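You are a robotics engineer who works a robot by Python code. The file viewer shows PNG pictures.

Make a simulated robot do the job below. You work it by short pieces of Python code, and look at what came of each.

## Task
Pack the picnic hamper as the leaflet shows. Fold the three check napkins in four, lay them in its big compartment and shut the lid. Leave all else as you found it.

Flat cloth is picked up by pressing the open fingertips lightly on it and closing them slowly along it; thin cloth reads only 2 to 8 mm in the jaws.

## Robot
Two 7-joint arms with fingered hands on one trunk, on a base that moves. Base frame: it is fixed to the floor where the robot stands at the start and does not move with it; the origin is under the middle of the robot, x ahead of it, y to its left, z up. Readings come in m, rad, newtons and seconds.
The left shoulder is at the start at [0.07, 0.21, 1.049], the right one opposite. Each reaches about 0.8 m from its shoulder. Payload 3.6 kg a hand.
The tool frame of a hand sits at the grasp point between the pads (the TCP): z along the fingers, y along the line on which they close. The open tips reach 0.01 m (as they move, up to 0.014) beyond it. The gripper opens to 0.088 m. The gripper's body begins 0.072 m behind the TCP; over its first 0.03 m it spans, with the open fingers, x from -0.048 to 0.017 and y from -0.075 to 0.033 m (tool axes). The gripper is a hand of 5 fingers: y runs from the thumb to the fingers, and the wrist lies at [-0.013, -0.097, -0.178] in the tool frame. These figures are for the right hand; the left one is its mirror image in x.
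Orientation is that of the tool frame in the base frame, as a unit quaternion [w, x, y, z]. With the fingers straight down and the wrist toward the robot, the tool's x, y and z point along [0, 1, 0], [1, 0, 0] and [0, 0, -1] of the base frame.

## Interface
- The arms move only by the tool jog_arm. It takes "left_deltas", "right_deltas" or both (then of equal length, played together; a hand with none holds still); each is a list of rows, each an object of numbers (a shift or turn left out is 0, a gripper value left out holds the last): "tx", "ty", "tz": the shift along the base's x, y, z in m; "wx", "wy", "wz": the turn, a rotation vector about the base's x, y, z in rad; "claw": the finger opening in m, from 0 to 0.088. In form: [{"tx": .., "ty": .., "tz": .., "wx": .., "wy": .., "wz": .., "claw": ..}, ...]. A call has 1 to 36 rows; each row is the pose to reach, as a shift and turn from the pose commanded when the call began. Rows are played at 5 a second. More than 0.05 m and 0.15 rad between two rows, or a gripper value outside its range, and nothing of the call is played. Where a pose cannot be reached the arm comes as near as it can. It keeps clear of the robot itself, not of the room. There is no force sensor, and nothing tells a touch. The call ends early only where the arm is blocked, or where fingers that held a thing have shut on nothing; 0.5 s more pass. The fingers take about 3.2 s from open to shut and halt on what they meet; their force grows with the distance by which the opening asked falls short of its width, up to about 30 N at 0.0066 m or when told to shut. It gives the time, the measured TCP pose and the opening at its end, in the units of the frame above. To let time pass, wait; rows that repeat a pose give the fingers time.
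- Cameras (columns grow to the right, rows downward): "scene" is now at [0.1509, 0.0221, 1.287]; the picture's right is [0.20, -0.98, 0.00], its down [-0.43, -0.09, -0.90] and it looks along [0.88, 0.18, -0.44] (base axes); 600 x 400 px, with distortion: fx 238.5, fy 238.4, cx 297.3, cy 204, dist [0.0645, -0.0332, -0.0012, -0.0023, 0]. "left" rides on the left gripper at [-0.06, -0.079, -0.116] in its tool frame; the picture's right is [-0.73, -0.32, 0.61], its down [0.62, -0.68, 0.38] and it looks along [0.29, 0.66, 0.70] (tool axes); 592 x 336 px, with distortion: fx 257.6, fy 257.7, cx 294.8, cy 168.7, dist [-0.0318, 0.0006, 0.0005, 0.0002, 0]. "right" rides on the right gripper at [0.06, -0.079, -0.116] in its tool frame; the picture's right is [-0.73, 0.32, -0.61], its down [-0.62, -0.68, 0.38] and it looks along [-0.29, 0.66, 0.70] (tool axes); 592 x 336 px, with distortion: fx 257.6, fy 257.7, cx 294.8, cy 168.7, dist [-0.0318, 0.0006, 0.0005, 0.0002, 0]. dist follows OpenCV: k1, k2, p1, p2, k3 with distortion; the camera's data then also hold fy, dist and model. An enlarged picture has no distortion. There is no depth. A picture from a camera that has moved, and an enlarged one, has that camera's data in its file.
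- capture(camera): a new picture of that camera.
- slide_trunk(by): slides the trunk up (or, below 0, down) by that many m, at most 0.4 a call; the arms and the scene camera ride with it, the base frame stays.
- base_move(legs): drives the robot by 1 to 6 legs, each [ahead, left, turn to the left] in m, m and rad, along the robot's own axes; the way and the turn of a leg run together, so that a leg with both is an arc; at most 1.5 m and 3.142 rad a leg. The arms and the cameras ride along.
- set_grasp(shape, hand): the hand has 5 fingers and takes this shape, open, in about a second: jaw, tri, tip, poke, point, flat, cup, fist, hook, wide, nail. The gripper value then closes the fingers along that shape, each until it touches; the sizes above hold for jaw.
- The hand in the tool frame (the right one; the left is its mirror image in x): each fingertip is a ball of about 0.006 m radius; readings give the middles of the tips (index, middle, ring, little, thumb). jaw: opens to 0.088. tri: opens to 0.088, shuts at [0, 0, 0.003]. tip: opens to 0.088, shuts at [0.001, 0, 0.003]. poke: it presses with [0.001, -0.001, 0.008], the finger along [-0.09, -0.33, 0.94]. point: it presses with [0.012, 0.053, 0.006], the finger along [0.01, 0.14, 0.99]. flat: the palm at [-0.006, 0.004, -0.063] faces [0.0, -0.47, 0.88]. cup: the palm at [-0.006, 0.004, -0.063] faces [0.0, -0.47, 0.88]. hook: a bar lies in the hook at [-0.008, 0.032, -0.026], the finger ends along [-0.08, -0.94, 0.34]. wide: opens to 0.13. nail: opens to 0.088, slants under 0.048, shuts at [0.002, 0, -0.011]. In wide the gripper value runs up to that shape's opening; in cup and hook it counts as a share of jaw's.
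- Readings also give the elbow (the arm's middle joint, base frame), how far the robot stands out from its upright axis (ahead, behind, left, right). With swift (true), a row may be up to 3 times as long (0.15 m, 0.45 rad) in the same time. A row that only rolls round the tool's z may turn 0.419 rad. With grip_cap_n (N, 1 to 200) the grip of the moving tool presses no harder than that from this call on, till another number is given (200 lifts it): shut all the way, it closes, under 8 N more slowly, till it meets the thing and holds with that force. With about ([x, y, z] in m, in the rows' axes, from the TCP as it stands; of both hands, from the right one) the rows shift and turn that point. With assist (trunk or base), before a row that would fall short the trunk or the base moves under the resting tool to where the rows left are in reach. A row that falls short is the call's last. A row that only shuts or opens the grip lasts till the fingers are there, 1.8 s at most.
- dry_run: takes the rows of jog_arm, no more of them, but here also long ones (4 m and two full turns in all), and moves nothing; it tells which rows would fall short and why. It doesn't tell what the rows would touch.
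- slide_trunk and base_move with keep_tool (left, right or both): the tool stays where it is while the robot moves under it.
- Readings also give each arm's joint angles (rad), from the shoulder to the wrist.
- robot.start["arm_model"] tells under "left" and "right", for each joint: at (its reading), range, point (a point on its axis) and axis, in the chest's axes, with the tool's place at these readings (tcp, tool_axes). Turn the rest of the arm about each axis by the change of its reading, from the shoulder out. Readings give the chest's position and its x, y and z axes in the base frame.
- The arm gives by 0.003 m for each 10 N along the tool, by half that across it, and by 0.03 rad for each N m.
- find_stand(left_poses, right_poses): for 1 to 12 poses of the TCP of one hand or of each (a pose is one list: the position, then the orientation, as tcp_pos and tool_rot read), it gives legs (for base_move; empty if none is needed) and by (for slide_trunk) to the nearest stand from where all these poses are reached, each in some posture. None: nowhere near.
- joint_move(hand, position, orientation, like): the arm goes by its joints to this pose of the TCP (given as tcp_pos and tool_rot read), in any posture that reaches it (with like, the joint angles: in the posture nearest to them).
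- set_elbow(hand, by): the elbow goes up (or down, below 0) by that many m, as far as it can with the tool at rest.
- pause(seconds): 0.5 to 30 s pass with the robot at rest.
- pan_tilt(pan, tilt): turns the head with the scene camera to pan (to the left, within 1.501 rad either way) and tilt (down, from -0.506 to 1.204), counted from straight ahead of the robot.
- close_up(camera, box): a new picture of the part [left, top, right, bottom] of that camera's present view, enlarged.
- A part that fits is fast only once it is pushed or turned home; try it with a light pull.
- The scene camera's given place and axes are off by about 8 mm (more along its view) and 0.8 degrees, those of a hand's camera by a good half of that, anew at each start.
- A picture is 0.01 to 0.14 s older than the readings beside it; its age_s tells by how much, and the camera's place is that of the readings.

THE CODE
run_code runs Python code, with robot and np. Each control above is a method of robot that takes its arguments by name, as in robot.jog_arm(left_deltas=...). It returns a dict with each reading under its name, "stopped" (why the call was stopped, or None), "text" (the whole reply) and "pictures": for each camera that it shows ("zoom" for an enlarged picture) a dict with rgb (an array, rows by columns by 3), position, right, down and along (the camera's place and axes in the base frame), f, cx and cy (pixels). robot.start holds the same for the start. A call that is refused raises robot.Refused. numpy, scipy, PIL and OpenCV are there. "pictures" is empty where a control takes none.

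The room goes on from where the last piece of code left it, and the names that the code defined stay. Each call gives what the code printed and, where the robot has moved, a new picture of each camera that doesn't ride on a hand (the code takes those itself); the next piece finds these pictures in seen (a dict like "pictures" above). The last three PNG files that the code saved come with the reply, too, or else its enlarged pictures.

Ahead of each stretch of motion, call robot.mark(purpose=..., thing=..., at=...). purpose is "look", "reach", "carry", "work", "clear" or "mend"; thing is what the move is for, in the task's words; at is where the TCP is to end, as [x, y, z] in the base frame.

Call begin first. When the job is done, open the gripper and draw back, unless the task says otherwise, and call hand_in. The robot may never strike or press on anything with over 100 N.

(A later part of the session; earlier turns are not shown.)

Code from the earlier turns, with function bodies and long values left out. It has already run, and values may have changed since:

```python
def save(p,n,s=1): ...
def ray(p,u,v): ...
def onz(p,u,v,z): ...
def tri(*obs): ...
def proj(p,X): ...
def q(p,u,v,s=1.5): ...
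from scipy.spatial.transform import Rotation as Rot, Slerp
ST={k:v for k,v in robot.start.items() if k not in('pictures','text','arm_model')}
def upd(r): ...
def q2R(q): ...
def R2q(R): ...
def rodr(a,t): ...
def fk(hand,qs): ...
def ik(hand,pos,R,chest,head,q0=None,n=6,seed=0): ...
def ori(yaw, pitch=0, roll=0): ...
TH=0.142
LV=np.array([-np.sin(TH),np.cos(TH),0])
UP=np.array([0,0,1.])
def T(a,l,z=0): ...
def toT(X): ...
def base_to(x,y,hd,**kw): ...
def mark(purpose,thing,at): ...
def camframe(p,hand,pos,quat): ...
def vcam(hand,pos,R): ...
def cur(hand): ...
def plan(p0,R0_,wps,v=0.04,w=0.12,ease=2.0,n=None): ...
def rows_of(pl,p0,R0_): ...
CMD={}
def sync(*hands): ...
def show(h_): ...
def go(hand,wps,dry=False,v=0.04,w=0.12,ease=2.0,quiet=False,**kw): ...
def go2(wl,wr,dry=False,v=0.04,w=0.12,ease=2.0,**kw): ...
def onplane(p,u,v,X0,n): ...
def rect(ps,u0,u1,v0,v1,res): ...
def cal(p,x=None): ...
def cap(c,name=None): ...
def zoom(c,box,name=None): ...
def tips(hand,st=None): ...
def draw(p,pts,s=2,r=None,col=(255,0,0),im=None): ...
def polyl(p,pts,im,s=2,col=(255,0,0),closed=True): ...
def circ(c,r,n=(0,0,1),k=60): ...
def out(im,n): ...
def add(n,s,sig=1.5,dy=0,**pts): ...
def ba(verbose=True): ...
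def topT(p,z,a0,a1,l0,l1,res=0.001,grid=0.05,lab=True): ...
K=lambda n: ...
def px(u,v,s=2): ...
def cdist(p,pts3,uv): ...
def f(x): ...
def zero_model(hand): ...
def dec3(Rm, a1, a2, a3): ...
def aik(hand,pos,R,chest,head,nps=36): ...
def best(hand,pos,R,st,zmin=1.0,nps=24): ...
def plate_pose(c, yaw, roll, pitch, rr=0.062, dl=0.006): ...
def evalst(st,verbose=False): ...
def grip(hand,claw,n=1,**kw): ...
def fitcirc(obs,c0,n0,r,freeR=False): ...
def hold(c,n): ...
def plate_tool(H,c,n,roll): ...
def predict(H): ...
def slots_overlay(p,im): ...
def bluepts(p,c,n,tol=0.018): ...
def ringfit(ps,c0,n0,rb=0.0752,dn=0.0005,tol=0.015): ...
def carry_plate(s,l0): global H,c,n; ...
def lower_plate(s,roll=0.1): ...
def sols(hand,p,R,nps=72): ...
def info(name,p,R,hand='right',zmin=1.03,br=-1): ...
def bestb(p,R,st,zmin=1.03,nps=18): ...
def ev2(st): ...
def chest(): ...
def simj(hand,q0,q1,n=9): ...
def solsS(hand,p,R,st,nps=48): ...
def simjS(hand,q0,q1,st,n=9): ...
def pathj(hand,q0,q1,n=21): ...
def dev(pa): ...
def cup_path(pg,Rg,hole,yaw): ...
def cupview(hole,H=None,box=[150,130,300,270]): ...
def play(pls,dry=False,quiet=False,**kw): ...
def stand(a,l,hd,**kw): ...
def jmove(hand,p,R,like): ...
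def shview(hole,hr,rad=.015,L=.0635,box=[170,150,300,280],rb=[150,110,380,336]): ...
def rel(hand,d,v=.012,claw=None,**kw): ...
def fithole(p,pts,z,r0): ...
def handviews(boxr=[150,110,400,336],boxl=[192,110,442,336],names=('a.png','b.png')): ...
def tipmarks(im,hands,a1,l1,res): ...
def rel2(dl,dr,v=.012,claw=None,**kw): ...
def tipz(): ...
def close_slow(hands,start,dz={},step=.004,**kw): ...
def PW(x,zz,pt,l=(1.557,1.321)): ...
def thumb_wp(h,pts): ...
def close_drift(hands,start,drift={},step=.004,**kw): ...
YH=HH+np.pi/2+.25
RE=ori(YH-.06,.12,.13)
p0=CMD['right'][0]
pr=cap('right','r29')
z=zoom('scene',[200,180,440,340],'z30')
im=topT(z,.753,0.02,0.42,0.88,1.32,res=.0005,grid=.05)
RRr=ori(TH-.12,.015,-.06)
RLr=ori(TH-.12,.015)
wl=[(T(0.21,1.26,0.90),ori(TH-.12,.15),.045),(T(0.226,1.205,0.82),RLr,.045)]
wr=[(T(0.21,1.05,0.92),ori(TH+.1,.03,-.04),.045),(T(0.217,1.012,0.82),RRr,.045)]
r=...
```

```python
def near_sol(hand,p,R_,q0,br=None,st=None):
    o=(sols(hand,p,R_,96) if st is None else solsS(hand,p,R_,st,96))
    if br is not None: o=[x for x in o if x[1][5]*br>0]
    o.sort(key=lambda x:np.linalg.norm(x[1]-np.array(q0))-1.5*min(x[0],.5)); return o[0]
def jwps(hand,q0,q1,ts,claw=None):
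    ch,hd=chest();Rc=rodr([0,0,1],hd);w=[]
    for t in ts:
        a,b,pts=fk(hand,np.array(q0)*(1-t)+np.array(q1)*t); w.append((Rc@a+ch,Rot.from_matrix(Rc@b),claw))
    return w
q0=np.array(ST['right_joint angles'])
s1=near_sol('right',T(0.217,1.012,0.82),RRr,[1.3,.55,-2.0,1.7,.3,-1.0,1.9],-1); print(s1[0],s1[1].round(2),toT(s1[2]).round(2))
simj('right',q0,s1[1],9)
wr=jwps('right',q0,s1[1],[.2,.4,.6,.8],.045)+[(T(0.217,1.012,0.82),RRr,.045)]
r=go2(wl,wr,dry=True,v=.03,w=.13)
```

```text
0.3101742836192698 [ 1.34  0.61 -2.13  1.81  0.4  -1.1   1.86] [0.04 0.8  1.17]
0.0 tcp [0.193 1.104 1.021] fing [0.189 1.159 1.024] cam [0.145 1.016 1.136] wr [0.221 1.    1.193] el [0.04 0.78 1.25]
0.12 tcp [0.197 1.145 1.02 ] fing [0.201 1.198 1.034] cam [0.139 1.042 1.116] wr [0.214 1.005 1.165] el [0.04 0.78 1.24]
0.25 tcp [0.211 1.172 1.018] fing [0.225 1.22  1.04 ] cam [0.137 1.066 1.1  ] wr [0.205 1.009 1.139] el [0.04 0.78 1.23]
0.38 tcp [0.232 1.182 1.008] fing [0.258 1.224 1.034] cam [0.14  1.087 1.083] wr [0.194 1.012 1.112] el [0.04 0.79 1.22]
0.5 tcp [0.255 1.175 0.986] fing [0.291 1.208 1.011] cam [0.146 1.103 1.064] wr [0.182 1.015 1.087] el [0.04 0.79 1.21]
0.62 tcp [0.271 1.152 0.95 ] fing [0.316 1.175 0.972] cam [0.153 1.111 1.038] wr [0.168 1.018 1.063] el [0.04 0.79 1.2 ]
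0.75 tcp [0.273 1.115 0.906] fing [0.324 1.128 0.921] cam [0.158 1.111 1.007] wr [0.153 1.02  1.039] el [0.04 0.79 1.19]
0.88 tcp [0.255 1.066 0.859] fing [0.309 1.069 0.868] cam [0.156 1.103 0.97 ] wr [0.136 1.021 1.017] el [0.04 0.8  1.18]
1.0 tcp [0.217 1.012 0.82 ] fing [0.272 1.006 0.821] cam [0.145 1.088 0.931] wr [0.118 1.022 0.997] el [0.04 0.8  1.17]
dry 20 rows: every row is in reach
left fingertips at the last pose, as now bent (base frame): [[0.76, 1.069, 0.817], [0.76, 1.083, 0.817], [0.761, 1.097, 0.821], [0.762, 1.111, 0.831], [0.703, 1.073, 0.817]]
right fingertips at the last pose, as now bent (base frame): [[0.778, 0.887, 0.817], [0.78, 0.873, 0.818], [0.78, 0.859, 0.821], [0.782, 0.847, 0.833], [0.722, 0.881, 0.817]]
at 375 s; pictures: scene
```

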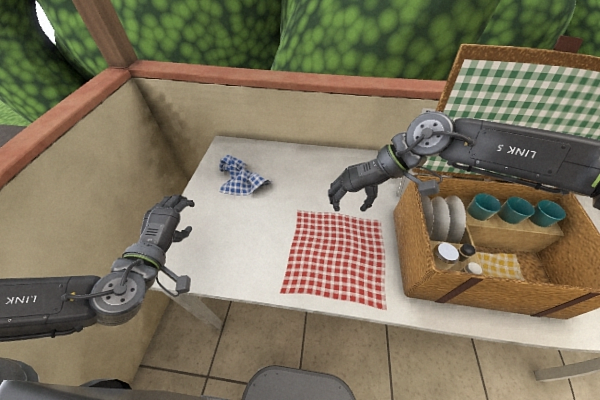

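```python
r=go2(wl,wr,v=.03,w=.13)
ps=cap('scene','s31'); save(ps,'a.png',2)
pl=cap('left','l31'); save(pl,'b.png',2)
```

```text
left T [0.226  1.2039 0.8203] err mm [ 0.1 -1.1  0.3] rot 0.004 gap 0.0439 q [0.948, 0.487, -1.599, 1.702, 0.293, -1.162, 1.415] elbow [0.03 1.49 1.08]
right T [0.2165 1.0103 0.8204] err mm [-0.3 -1.7  0.4] rot 0.005 gap 0.0445 q [1.388, 0.593, -2.189, 1.82, 0.408, -1.094, 1.908] elbow [0.05 0.8  1.18]
at 380 s; pictures: scene, a.png, b.png
```

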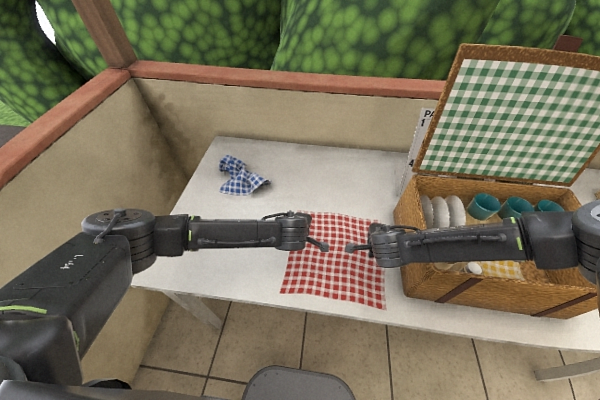

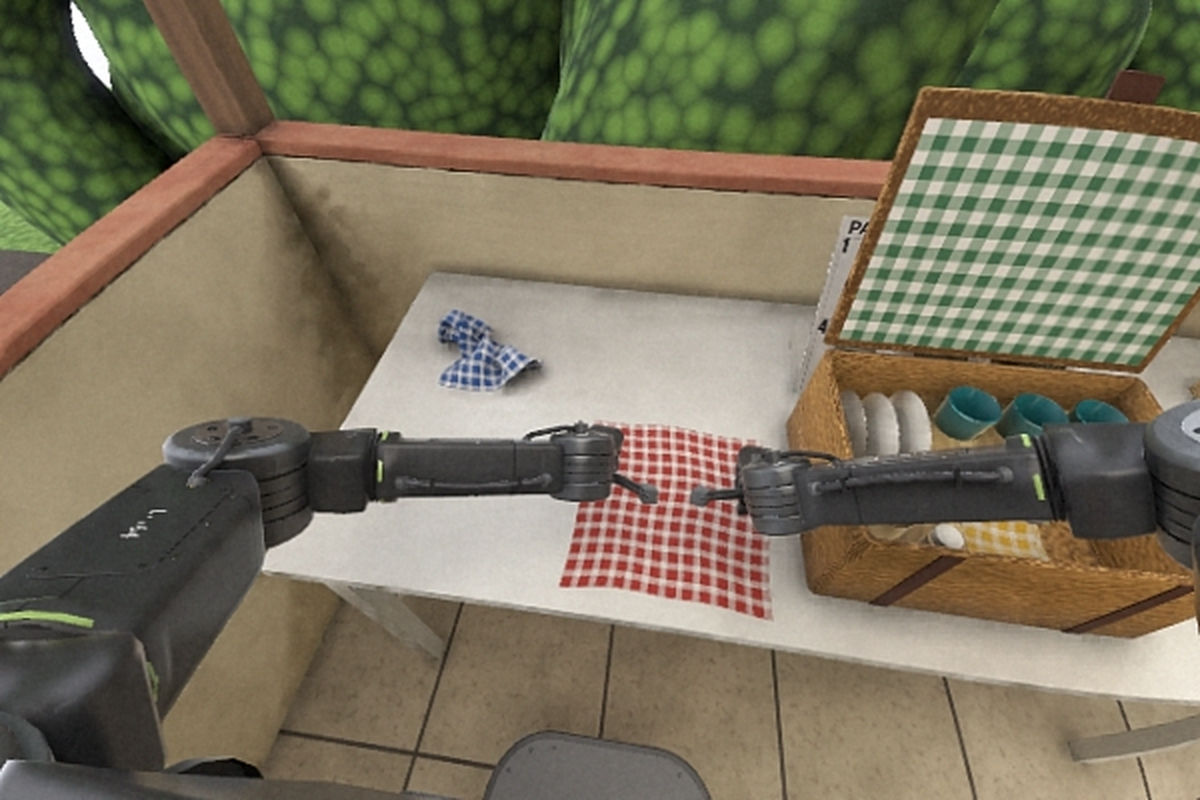

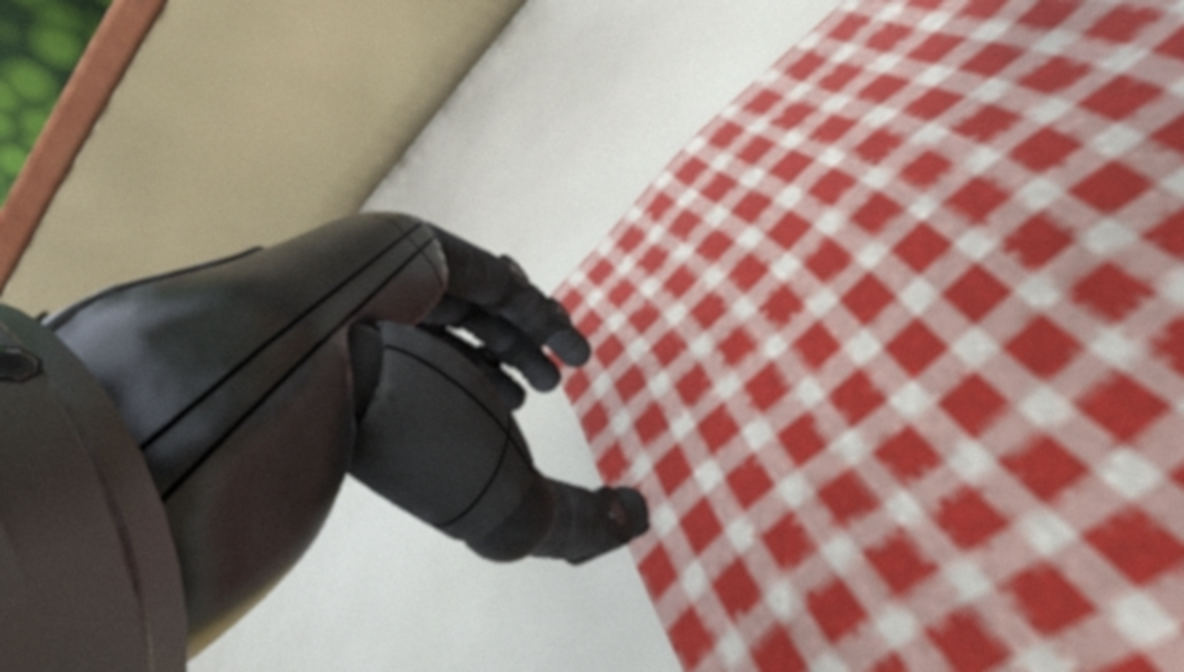

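```python
r=go2([(T(0.226,1.205,0.772),RLr,.045),(T(0.226,1.205,0.758),RLr,.045,.008)],[(T(0.217,1.012,0.772),RRr,.045),(T(0.217,1.012,0.7585),RRr,.045,.008)],v=.018)
ok=r['ok']
for h in('left','right'):
    tz=[toT(t)[2] for t in tips(h)]; print(h,np.round(tz,4)); ok=ok and abs(min(tz[:2])-tz[4])<0.0011
if ok:
    mark('work','red check napkin (first fold)',T(0.3,1.16,0.93))
    r=close_drift(['left','right'],.045,{},grip_cap_n=20,step=.004)
handviews()
```

```text
left T [0.2253 1.2039 0.76  ] err mm [-0.6 -1.2  2. ] rot 0.002 gap 0.0439 q [0.855, 0.422, -1.618, 1.513, 0.197, -1.028, 1.443] elbow [0.02 1.48 1.05]
right T [0.2166 1.011  0.7608] err mm [-0.3 -1.   2.3] rot 0.004 gap 0.0445 q [1.213, 0.541, -2.14, 1.632, 0.311, -1.019, 1.915] elbow [0.04 0.82 1.13]
left [0.7571 0.7573 0.7602 0.7708 0.7573]
right [0.7578 0.7591 0.7614 0.773  0.758 ]
STOPPED stopped in row 2 (left hand): the held thing left the tool; the commanded pose is now the measured one
left T [0.2267 1.2034 0.7608] err mm [ 0.9 -1.5  2.8] rot 0.002 gap 0.0377 q [0.857, 0.421, -1.616, 1.511, 0.201, -1.03, 1.44] elbow [0.02 1.47 1.05]
right T [0.2178 1.0111 0.7608] err mm [ 0.9 -0.8  2.3] rot 0.001 gap 0.0388 q [1.213, 0.541, -2.138, 1.63, 0.305, -1.021, 1.916] elbow [0.04 0.82 1.13]
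at 383 s; pictures: scene, a.png, b.png
```

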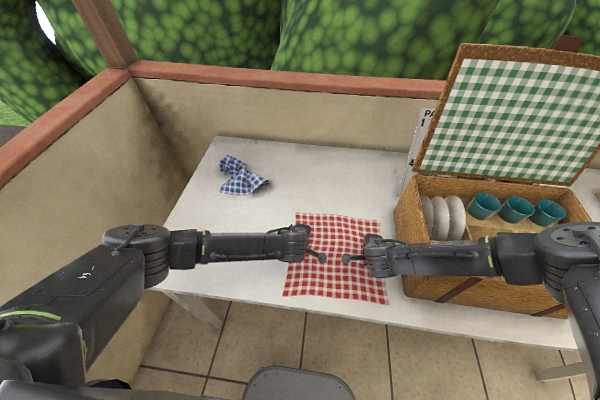

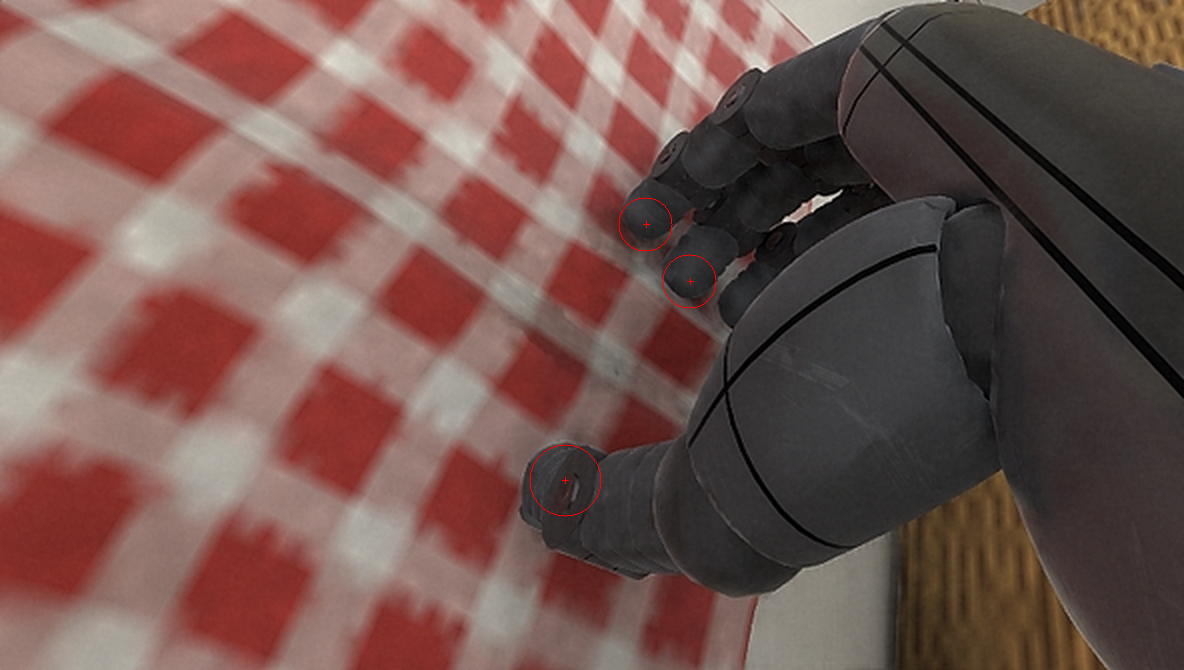

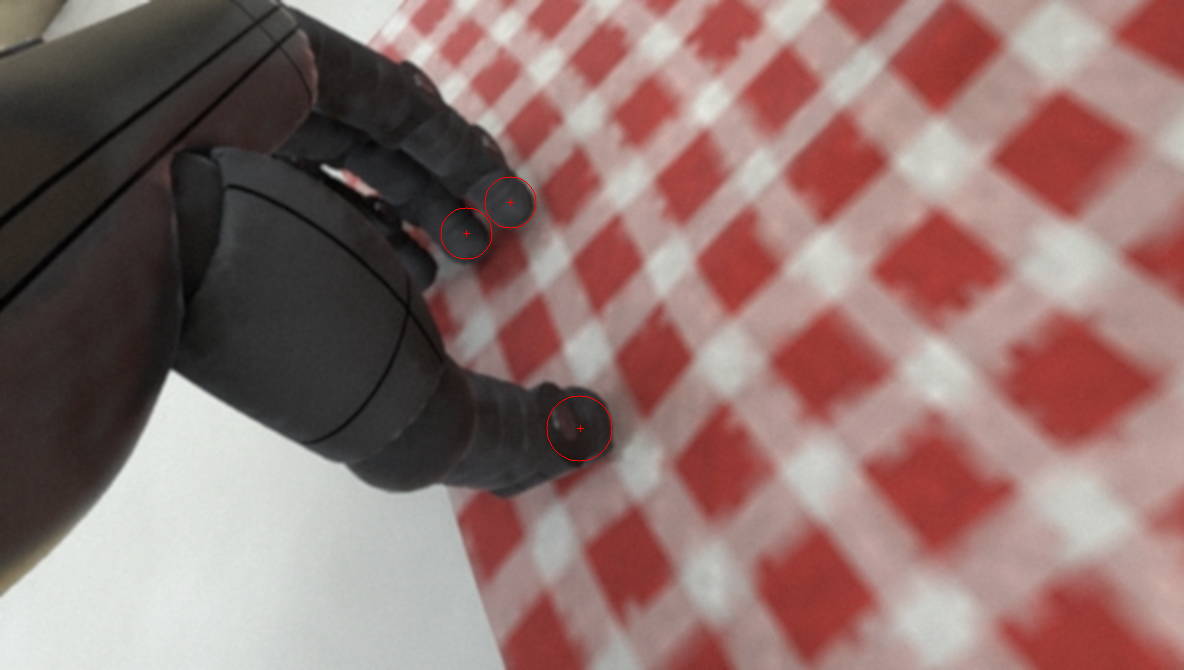

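```python
sync()
for h,(p_,R_) in {'left':(T(0.226,1.204,0.7583),RLr),'right':(T(0.217,1.0115,0.7585),RRr)}.items(): print(h,np.round(toT(CMD[h][0]),4))
cs=[.037,.033,.029,.025,.021,.017,.013,0,0,0]
r=play({'left':[(T(0.226,1.204,0.7583),RLr,c) for c in cs],'right':[(T(0.217,1.0115,0.7585),RRr,c) for c in cs]},grip_cap_n=20)
for h in('left','right'): print(h,[np.round(toT(t),4).tolist() for t in tips(h)])
handviews()
```

```text
left [0.2267 1.2034 0.7608]
right [0.2178 1.0111 0.7608]
STOPPED stopped in row 2 (left hand): the held thing left the tool; the commanded pose is now the measured one
left T [0.2267 1.2032 0.7602] err mm [ 0.8 -0.7  1.9] rot 0.003 gap 0.0374 q [0.855, 0.421, -1.614, 1.511, 0.201, -1.031, 1.44] elbow [0.02 1.47 1.05]
right T [0.2165 1.0114 0.7609] err mm [-0.5 -0.1  2.4] rot 0.013 gap 0.0377 q [1.216, 0.543, -2.136, 1.634, 0.325, -1.016, 1.902] elbow [0.04 0.82 1.14]
left [[0.2508, 1.1956, 0.7564], [0.2528, 1.2089, 0.7567], [0.2518, 1.2226, 0.7606], [0.256, 1.2361, 0.7701], [0.1996, 1.2066, 0.7576]]
right [[0.2406, 1.0139, 0.7585], [0.2406, 0.9999, 0.7591], [0.2388, 0.9863, 0.7621], [0.2392, 0.9733, 0.7737], [0.1919, 1.0157, 0.7577]]
at 386 s; pictures: scene, a.png, b.png
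```

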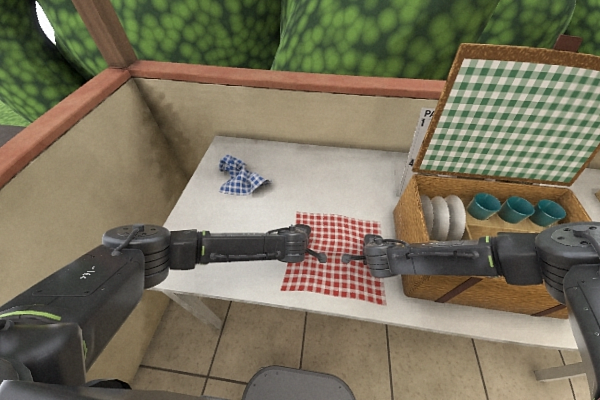

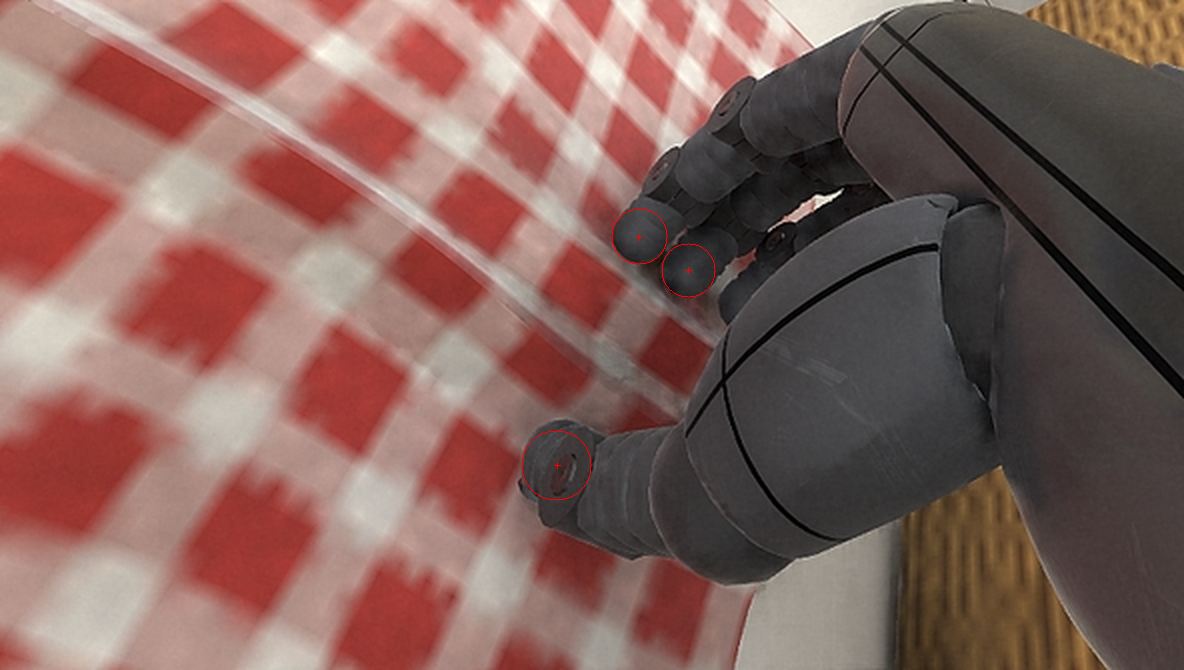

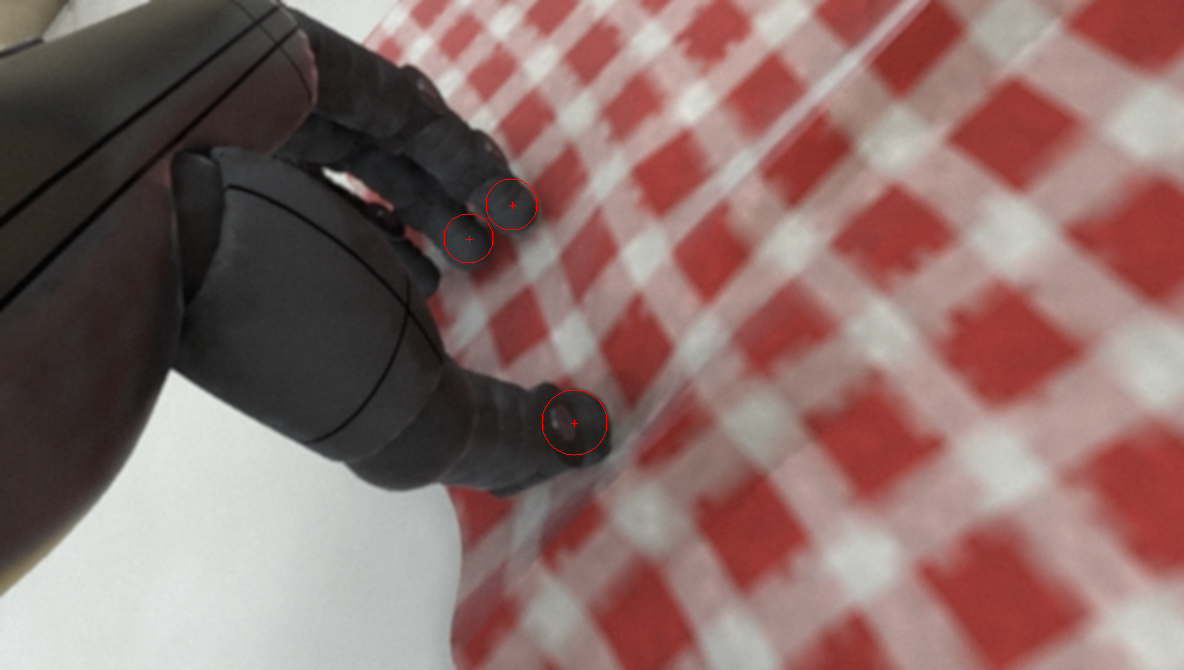

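```python
pl=cap('left','l32'); pr=cap('right','r32'); z=zoom('scene',[260,200,410,310],'z32')
out(tipmarks(topT(z,.753,0.05,0.40,0.92,1.30,res=.0005,grid=.025),['left','right'],.40,1.30,.0005),'a.png')
out(tipmarks(topT(pl,.753,0.12,0.32,1.05,1.28,res=.00025,grid=.025),['left'],.32,1.28,.00025),'b.png')
out(tipmarks(topT(pr,.753,0.12,0.32,0.94,1.17,res=.00025,grid=.025),['right'],.32,1.17,.00025),'c.png')
```

```text
at 386 s; pictures: a.png, b.png, c.png
```

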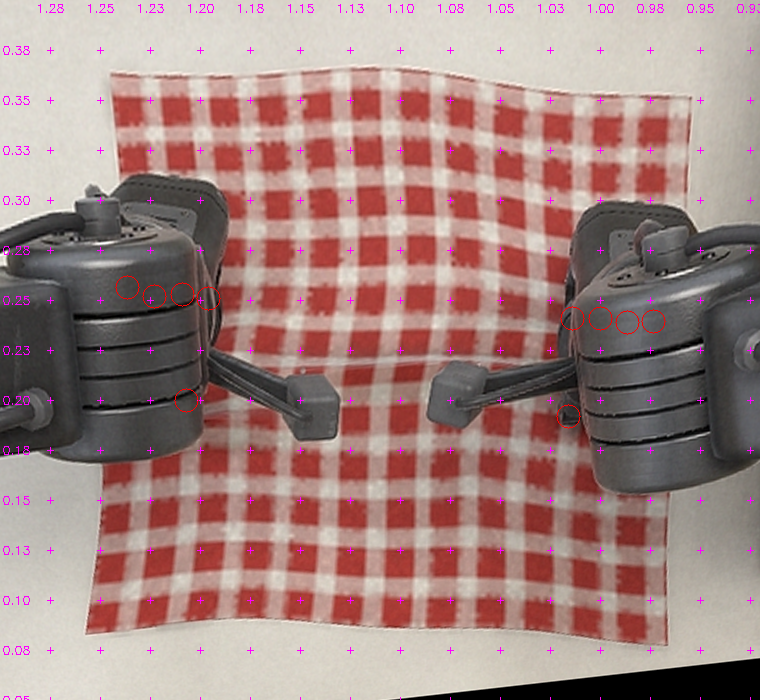

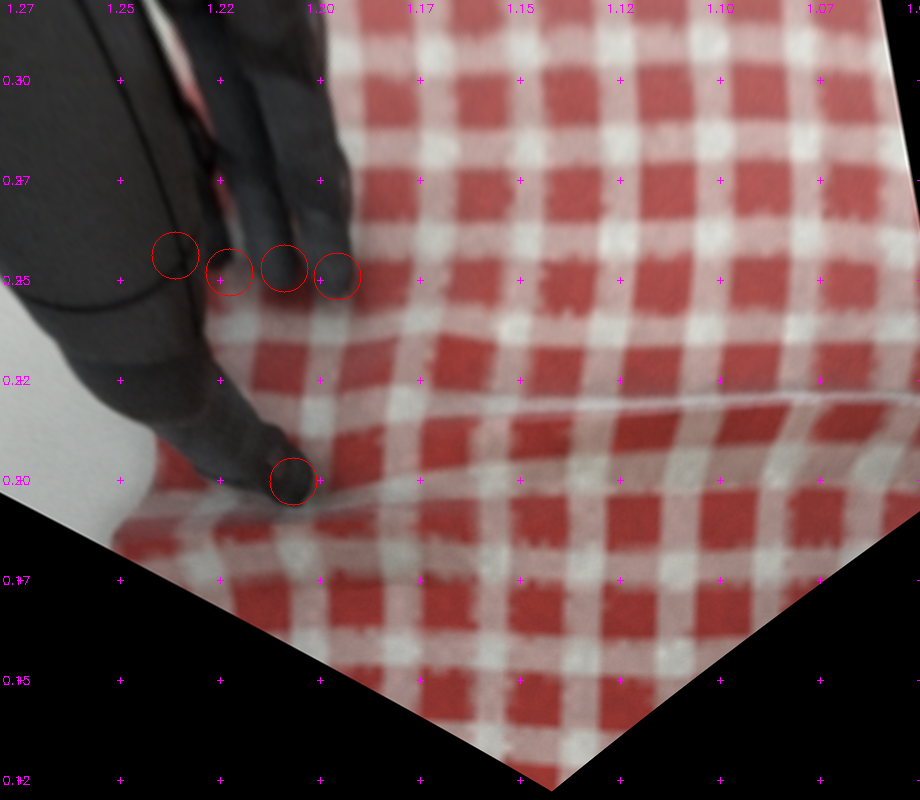

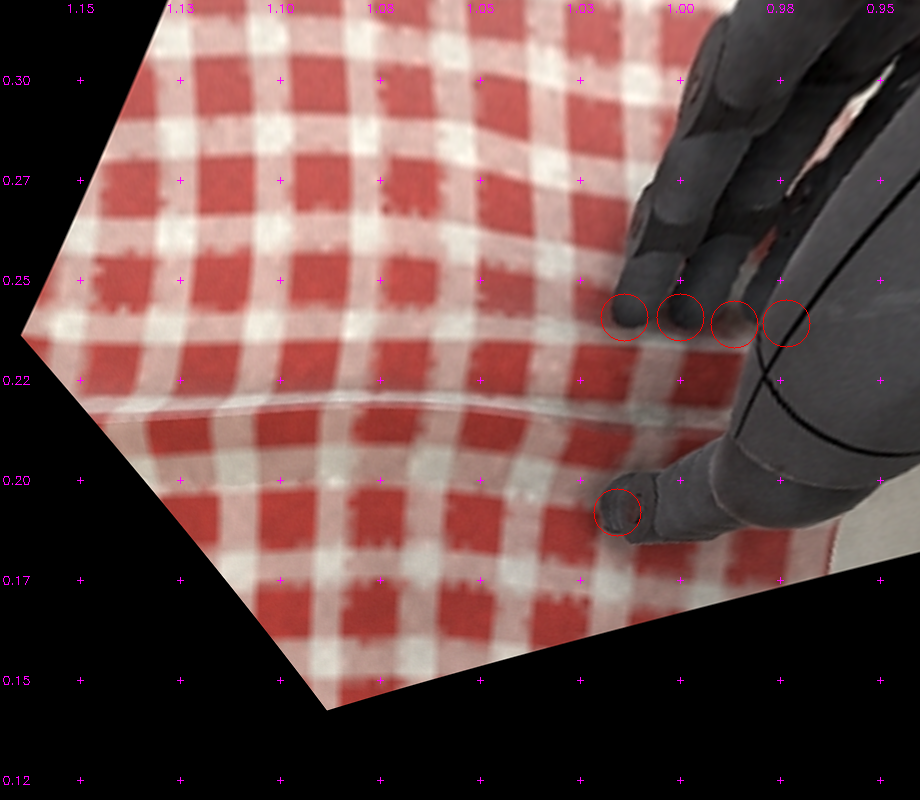

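```python
def finish_close(poses,tries=4):
    for k in range(tries):
        r=play({h:[(p_,R_,0.0)]*(9 if k==0 else 6) for h,(p_,R_) in poses.items()},grip_cap_n=20)
        if not r['stopped']: break
    for h in poses: print(h,ST[h+'_finger_gap'],[np.round(toT(t),4).tolist() for t in tips(h)])
    return r
r=finish_close({'left':(T(0.226,1.204,0.7583),RLr),'right':(T(0.217,1.0115,0.7585),RRr)},tries=2)
handviews()
z=zoom('scene',[260,200,410,310],'z33')
out(tipmarks(topT(z,.753,0.05,0.40,0.92,1.30,res=.0005,grid=.025),['left','right'],.40,1.30,.0005),'c.png')
```

```text
left T [0.2245 1.2035 0.7598] err mm [-1.4 -0.7  1.5] rot 0.004 gap 0.0 q [0.85, 0.422, -1.614, 1.511, 0.195, -1.026, 1.442] elbow [0.02 1.48 1.05]
right T [0.2165 1.0127 0.7612] err mm [-0.7  1.1  2.7] rot 0.009 gap 0.0 q [1.206, 0.541, -2.131, 1.632, 0.3, -1.025, 1.922] elbow [0.04 0.82 1.13]
left 0.0 [[0.2257, 1.1985, 0.7577], [0.2264, 1.2127, 0.757], [0.2265, 1.2272, 0.7595], [0.2292, 1.2387, 0.7704], [0.217, 1.205, 0.7585]]
right 0.0 [[0.2185, 1.0164, 0.7583], [0.2173, 1.0029, 0.7593], [0.2135, 0.9886, 0.7619], [0.2127, 0.9781, 0.7725], [0.2069, 1.0128, 0.7587]]
at 388 s; pictures: scene, a.png, b.png, c.png
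```

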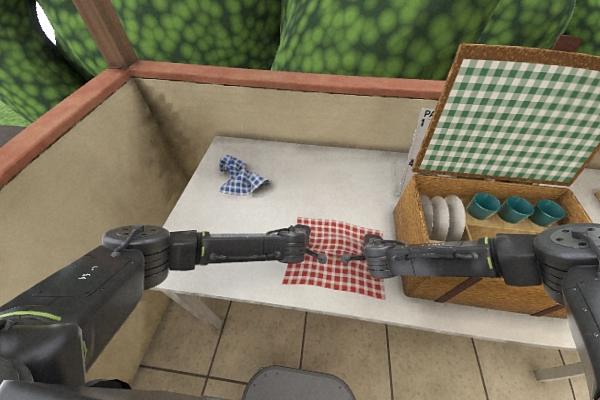

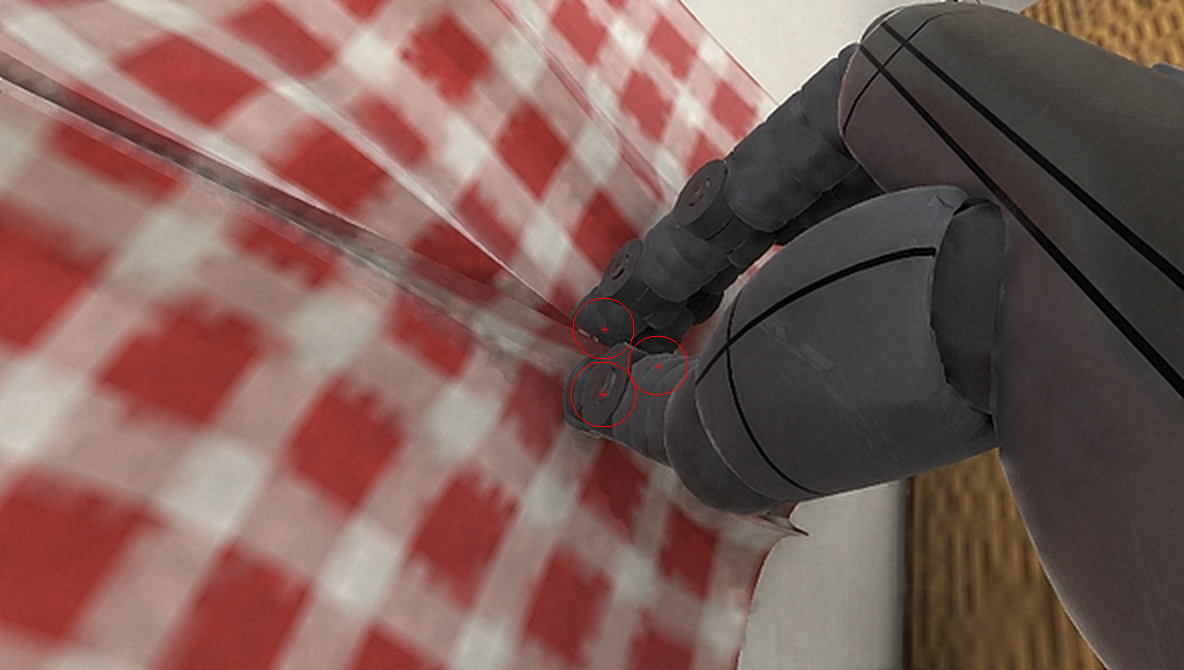

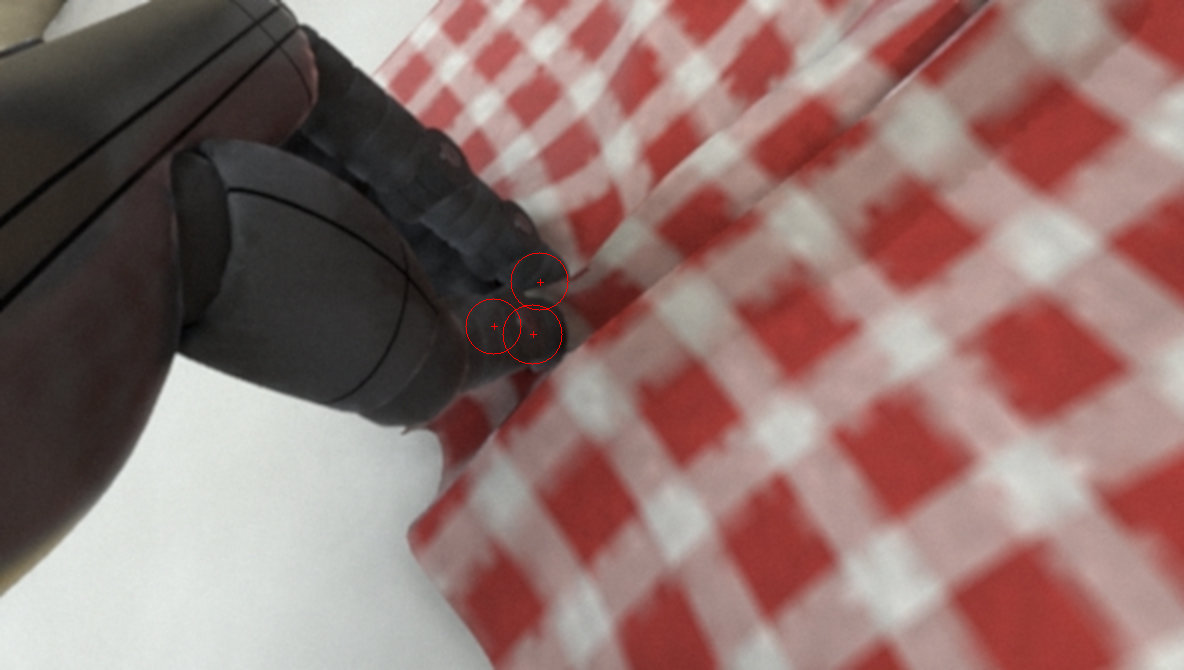

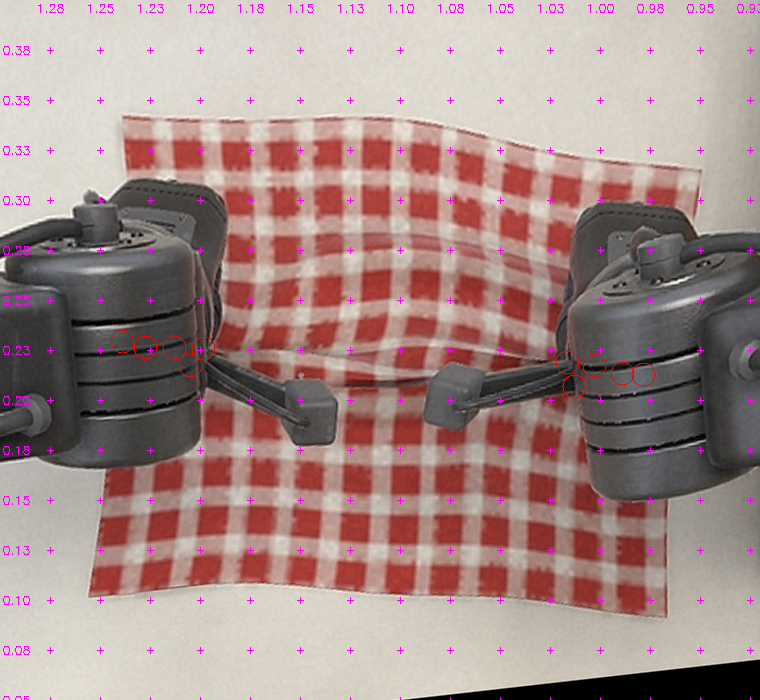

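```python
r=go2([(T(0.226,1.206,0.79),RLr)],[(T(0.217,1.014,0.79),RRr)],v=.008)
for h in('left','right'): print(h,ST[h+'_finger_gap'],[np.round(toT(t),4).tolist() for t in tips(h)])
pl=cap('left','l34'); pr=cap('right','r34'); save(pr,'a.png',2); save(pl,'b.png',2)
z=zoom('scene',[260,200,410,310],'z34')
out(tipmarks(topT(z,.753,0.05,0.40,0.92,1.30,res=.0005,grid=.025),['left','right'],.40,1.30,.0005),'c.png')
```

```text
left T [0.2251 1.2061 0.7891] err mm [-0.9 -0.  -0.9] rot 0.004 gap 0.0 q [0.883, 0.466, -1.588, 1.62, 0.234, -1.098, 1.414] elbow [0.02 1.49 1.06]
right T [0.2169 1.0143 0.7895] err mm [-0.1  0.3 -0.5] rot 0.01 gap 0.0 q [1.257, 0.581, -2.108, 1.73, 0.335, -1.084, 1.888] elbow [0.04 0.81 1.15]
left 0.0 [[0.2271, 1.2004, 0.7854], [0.2269, 1.2152, 0.7863], [0.226, 1.2301, 0.789], [0.2297, 1.2413, 0.7997], [0.2177, 1.2066, 0.7876]]
right 0.0 [[0.219, 1.018, 0.7866], [0.2188, 1.0088, 0.786], [0.213, 0.9915, 0.7896], [0.2121, 0.9795, 0.8015], [0.2073, 1.0145, 0.7869]]
at 390 s; pictures: scene, a.png, b.png, c.png
```

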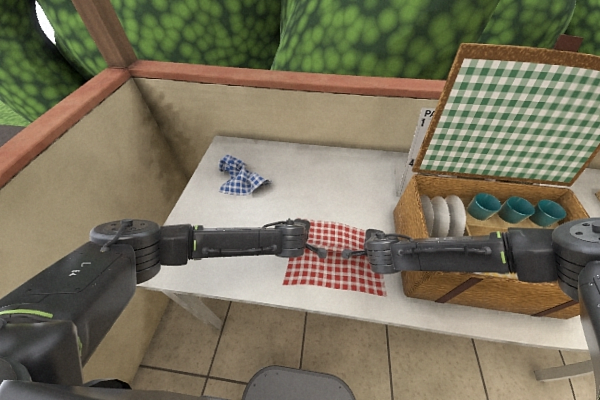

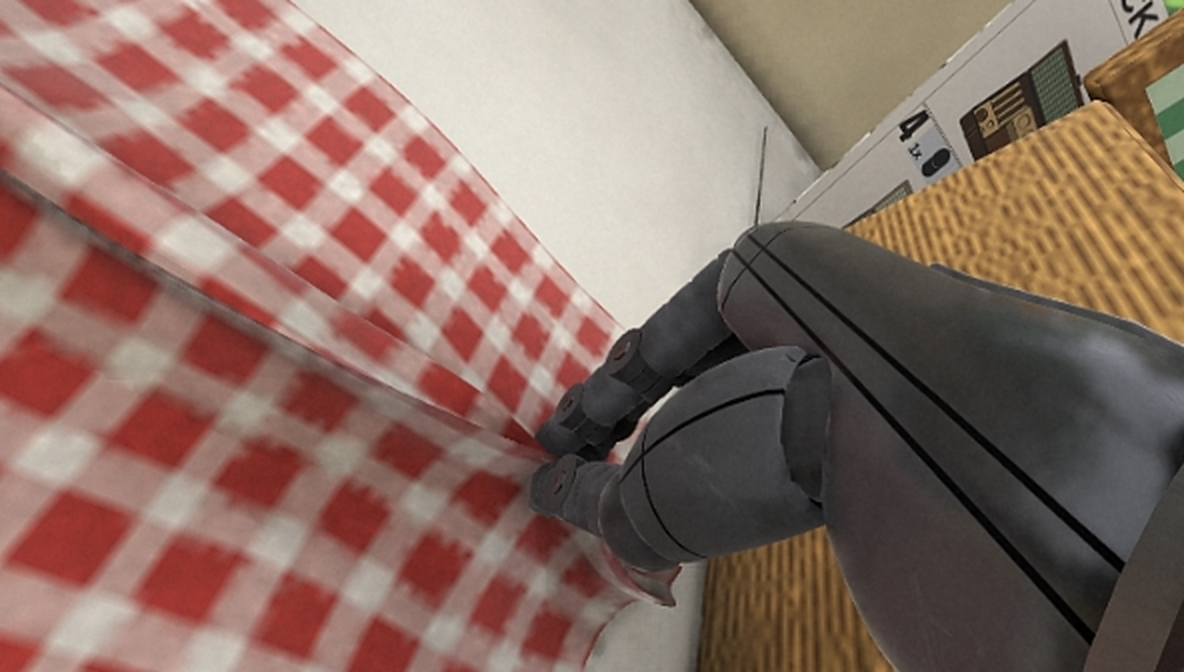

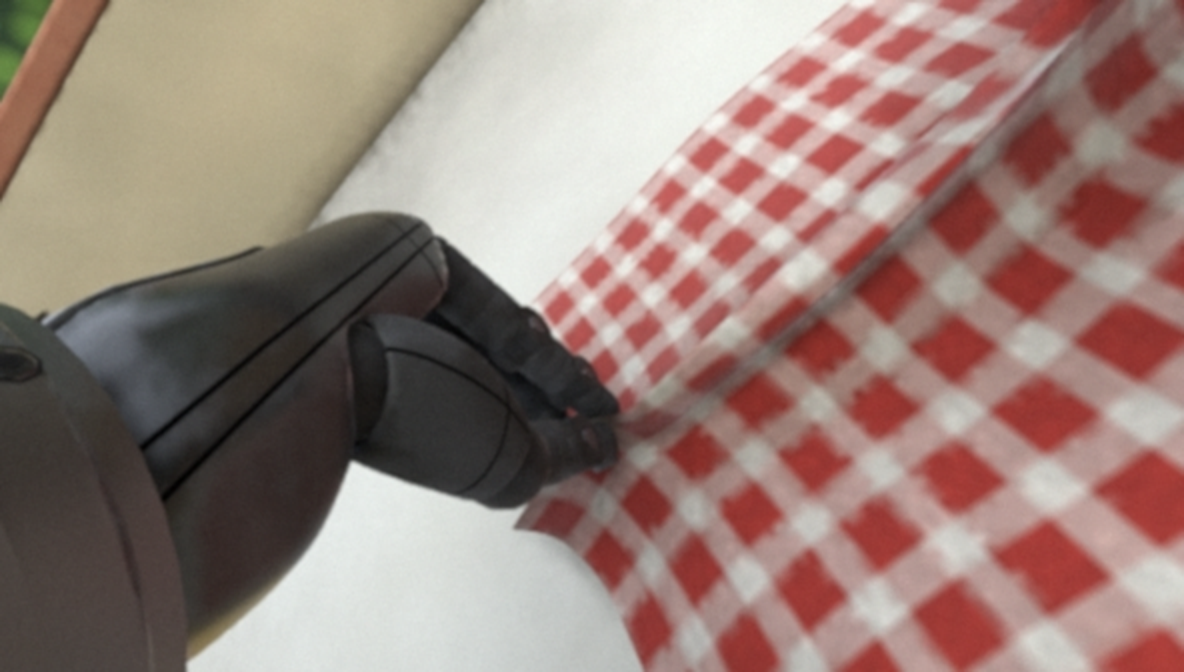

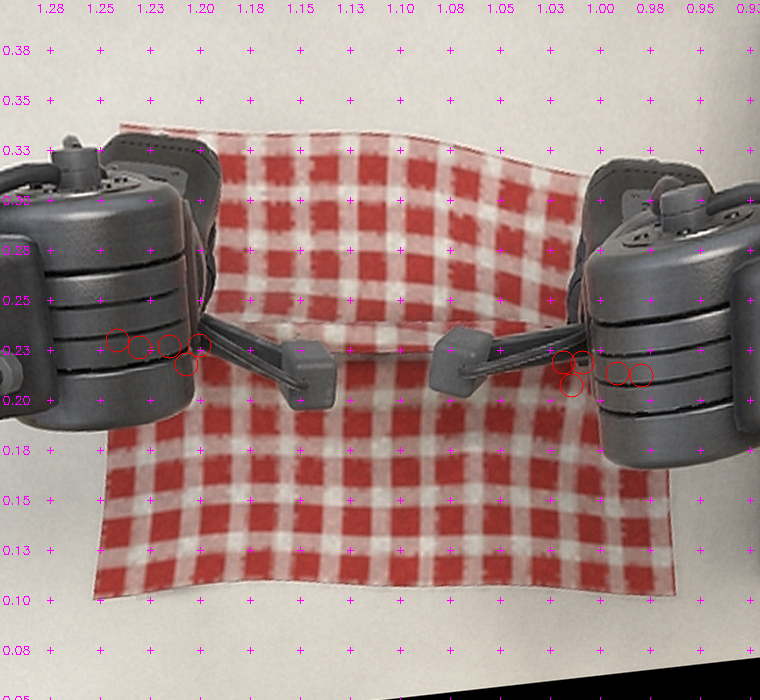

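```python
RL2=ori(TH-.1,.12); RR2=ori(TH-.02,.12,-.02)
wl=[(T(0.228,1.215,0.86),RLr),(T(0.25,1.26,0.915),RL2),(T(0.315,1.355,0.925),RL2)]
wr=[(T(0.219,1.023,0.86),RRr),(T(0.244,1.068,0.915),RR2),(T(0.313,1.162,0.925),RR2)]
r=go2(wl,wr,dry=True,v=.022)
if 'every row is in reach' in r['text']:
    r=go2(wl,wr,v=.022)
    pl=cap('left','l35'); pr=cap('right','r35'); save(pr,'a.png',2); save(pl,'b.png',2)
    z=zoom('scene',[190,160,370,280],'z35'); save(z,'c.png',2)
```

```text
dry 15 rows: every row is in reach
left fingertips at the last pose, as now bent (base frame): [[0.802, 1.232, 0.92], [0.799, 1.246, 0.921], [0.795, 1.26, 0.923], [0.797, 1.272, 0.934], [0.792, 1.236, 0.921]]
right fingertips at the last pose, as now bent (base frame): [[0.825, 1.051, 0.921], [0.828, 1.041, 0.922], [0.826, 1.023, 0.924], [0.827, 1.01, 0.935], [0.815, 1.043, 0.92]]
left T [0.3144 1.356  0.9238] err mm [-0.8  0.9 -1.2] rot 0.007 gap 0.0 q [1.115, 0.867, -1.459, 1.761, 0.548, -0.937, 1.117] elbow [0.   1.59 1.15]
right T [0.3132 1.1632 0.9244] err mm [ 0.   1.2 -0.6] rot 0.009 gap 0.0 q [1.47, 0.244, -1.934, 1.524, 0.637, -1.138, 1.67] elbow [0.09 0.91 1.2 ]
at 394 s; pictures: scene, a.png, b.png, c.png
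```

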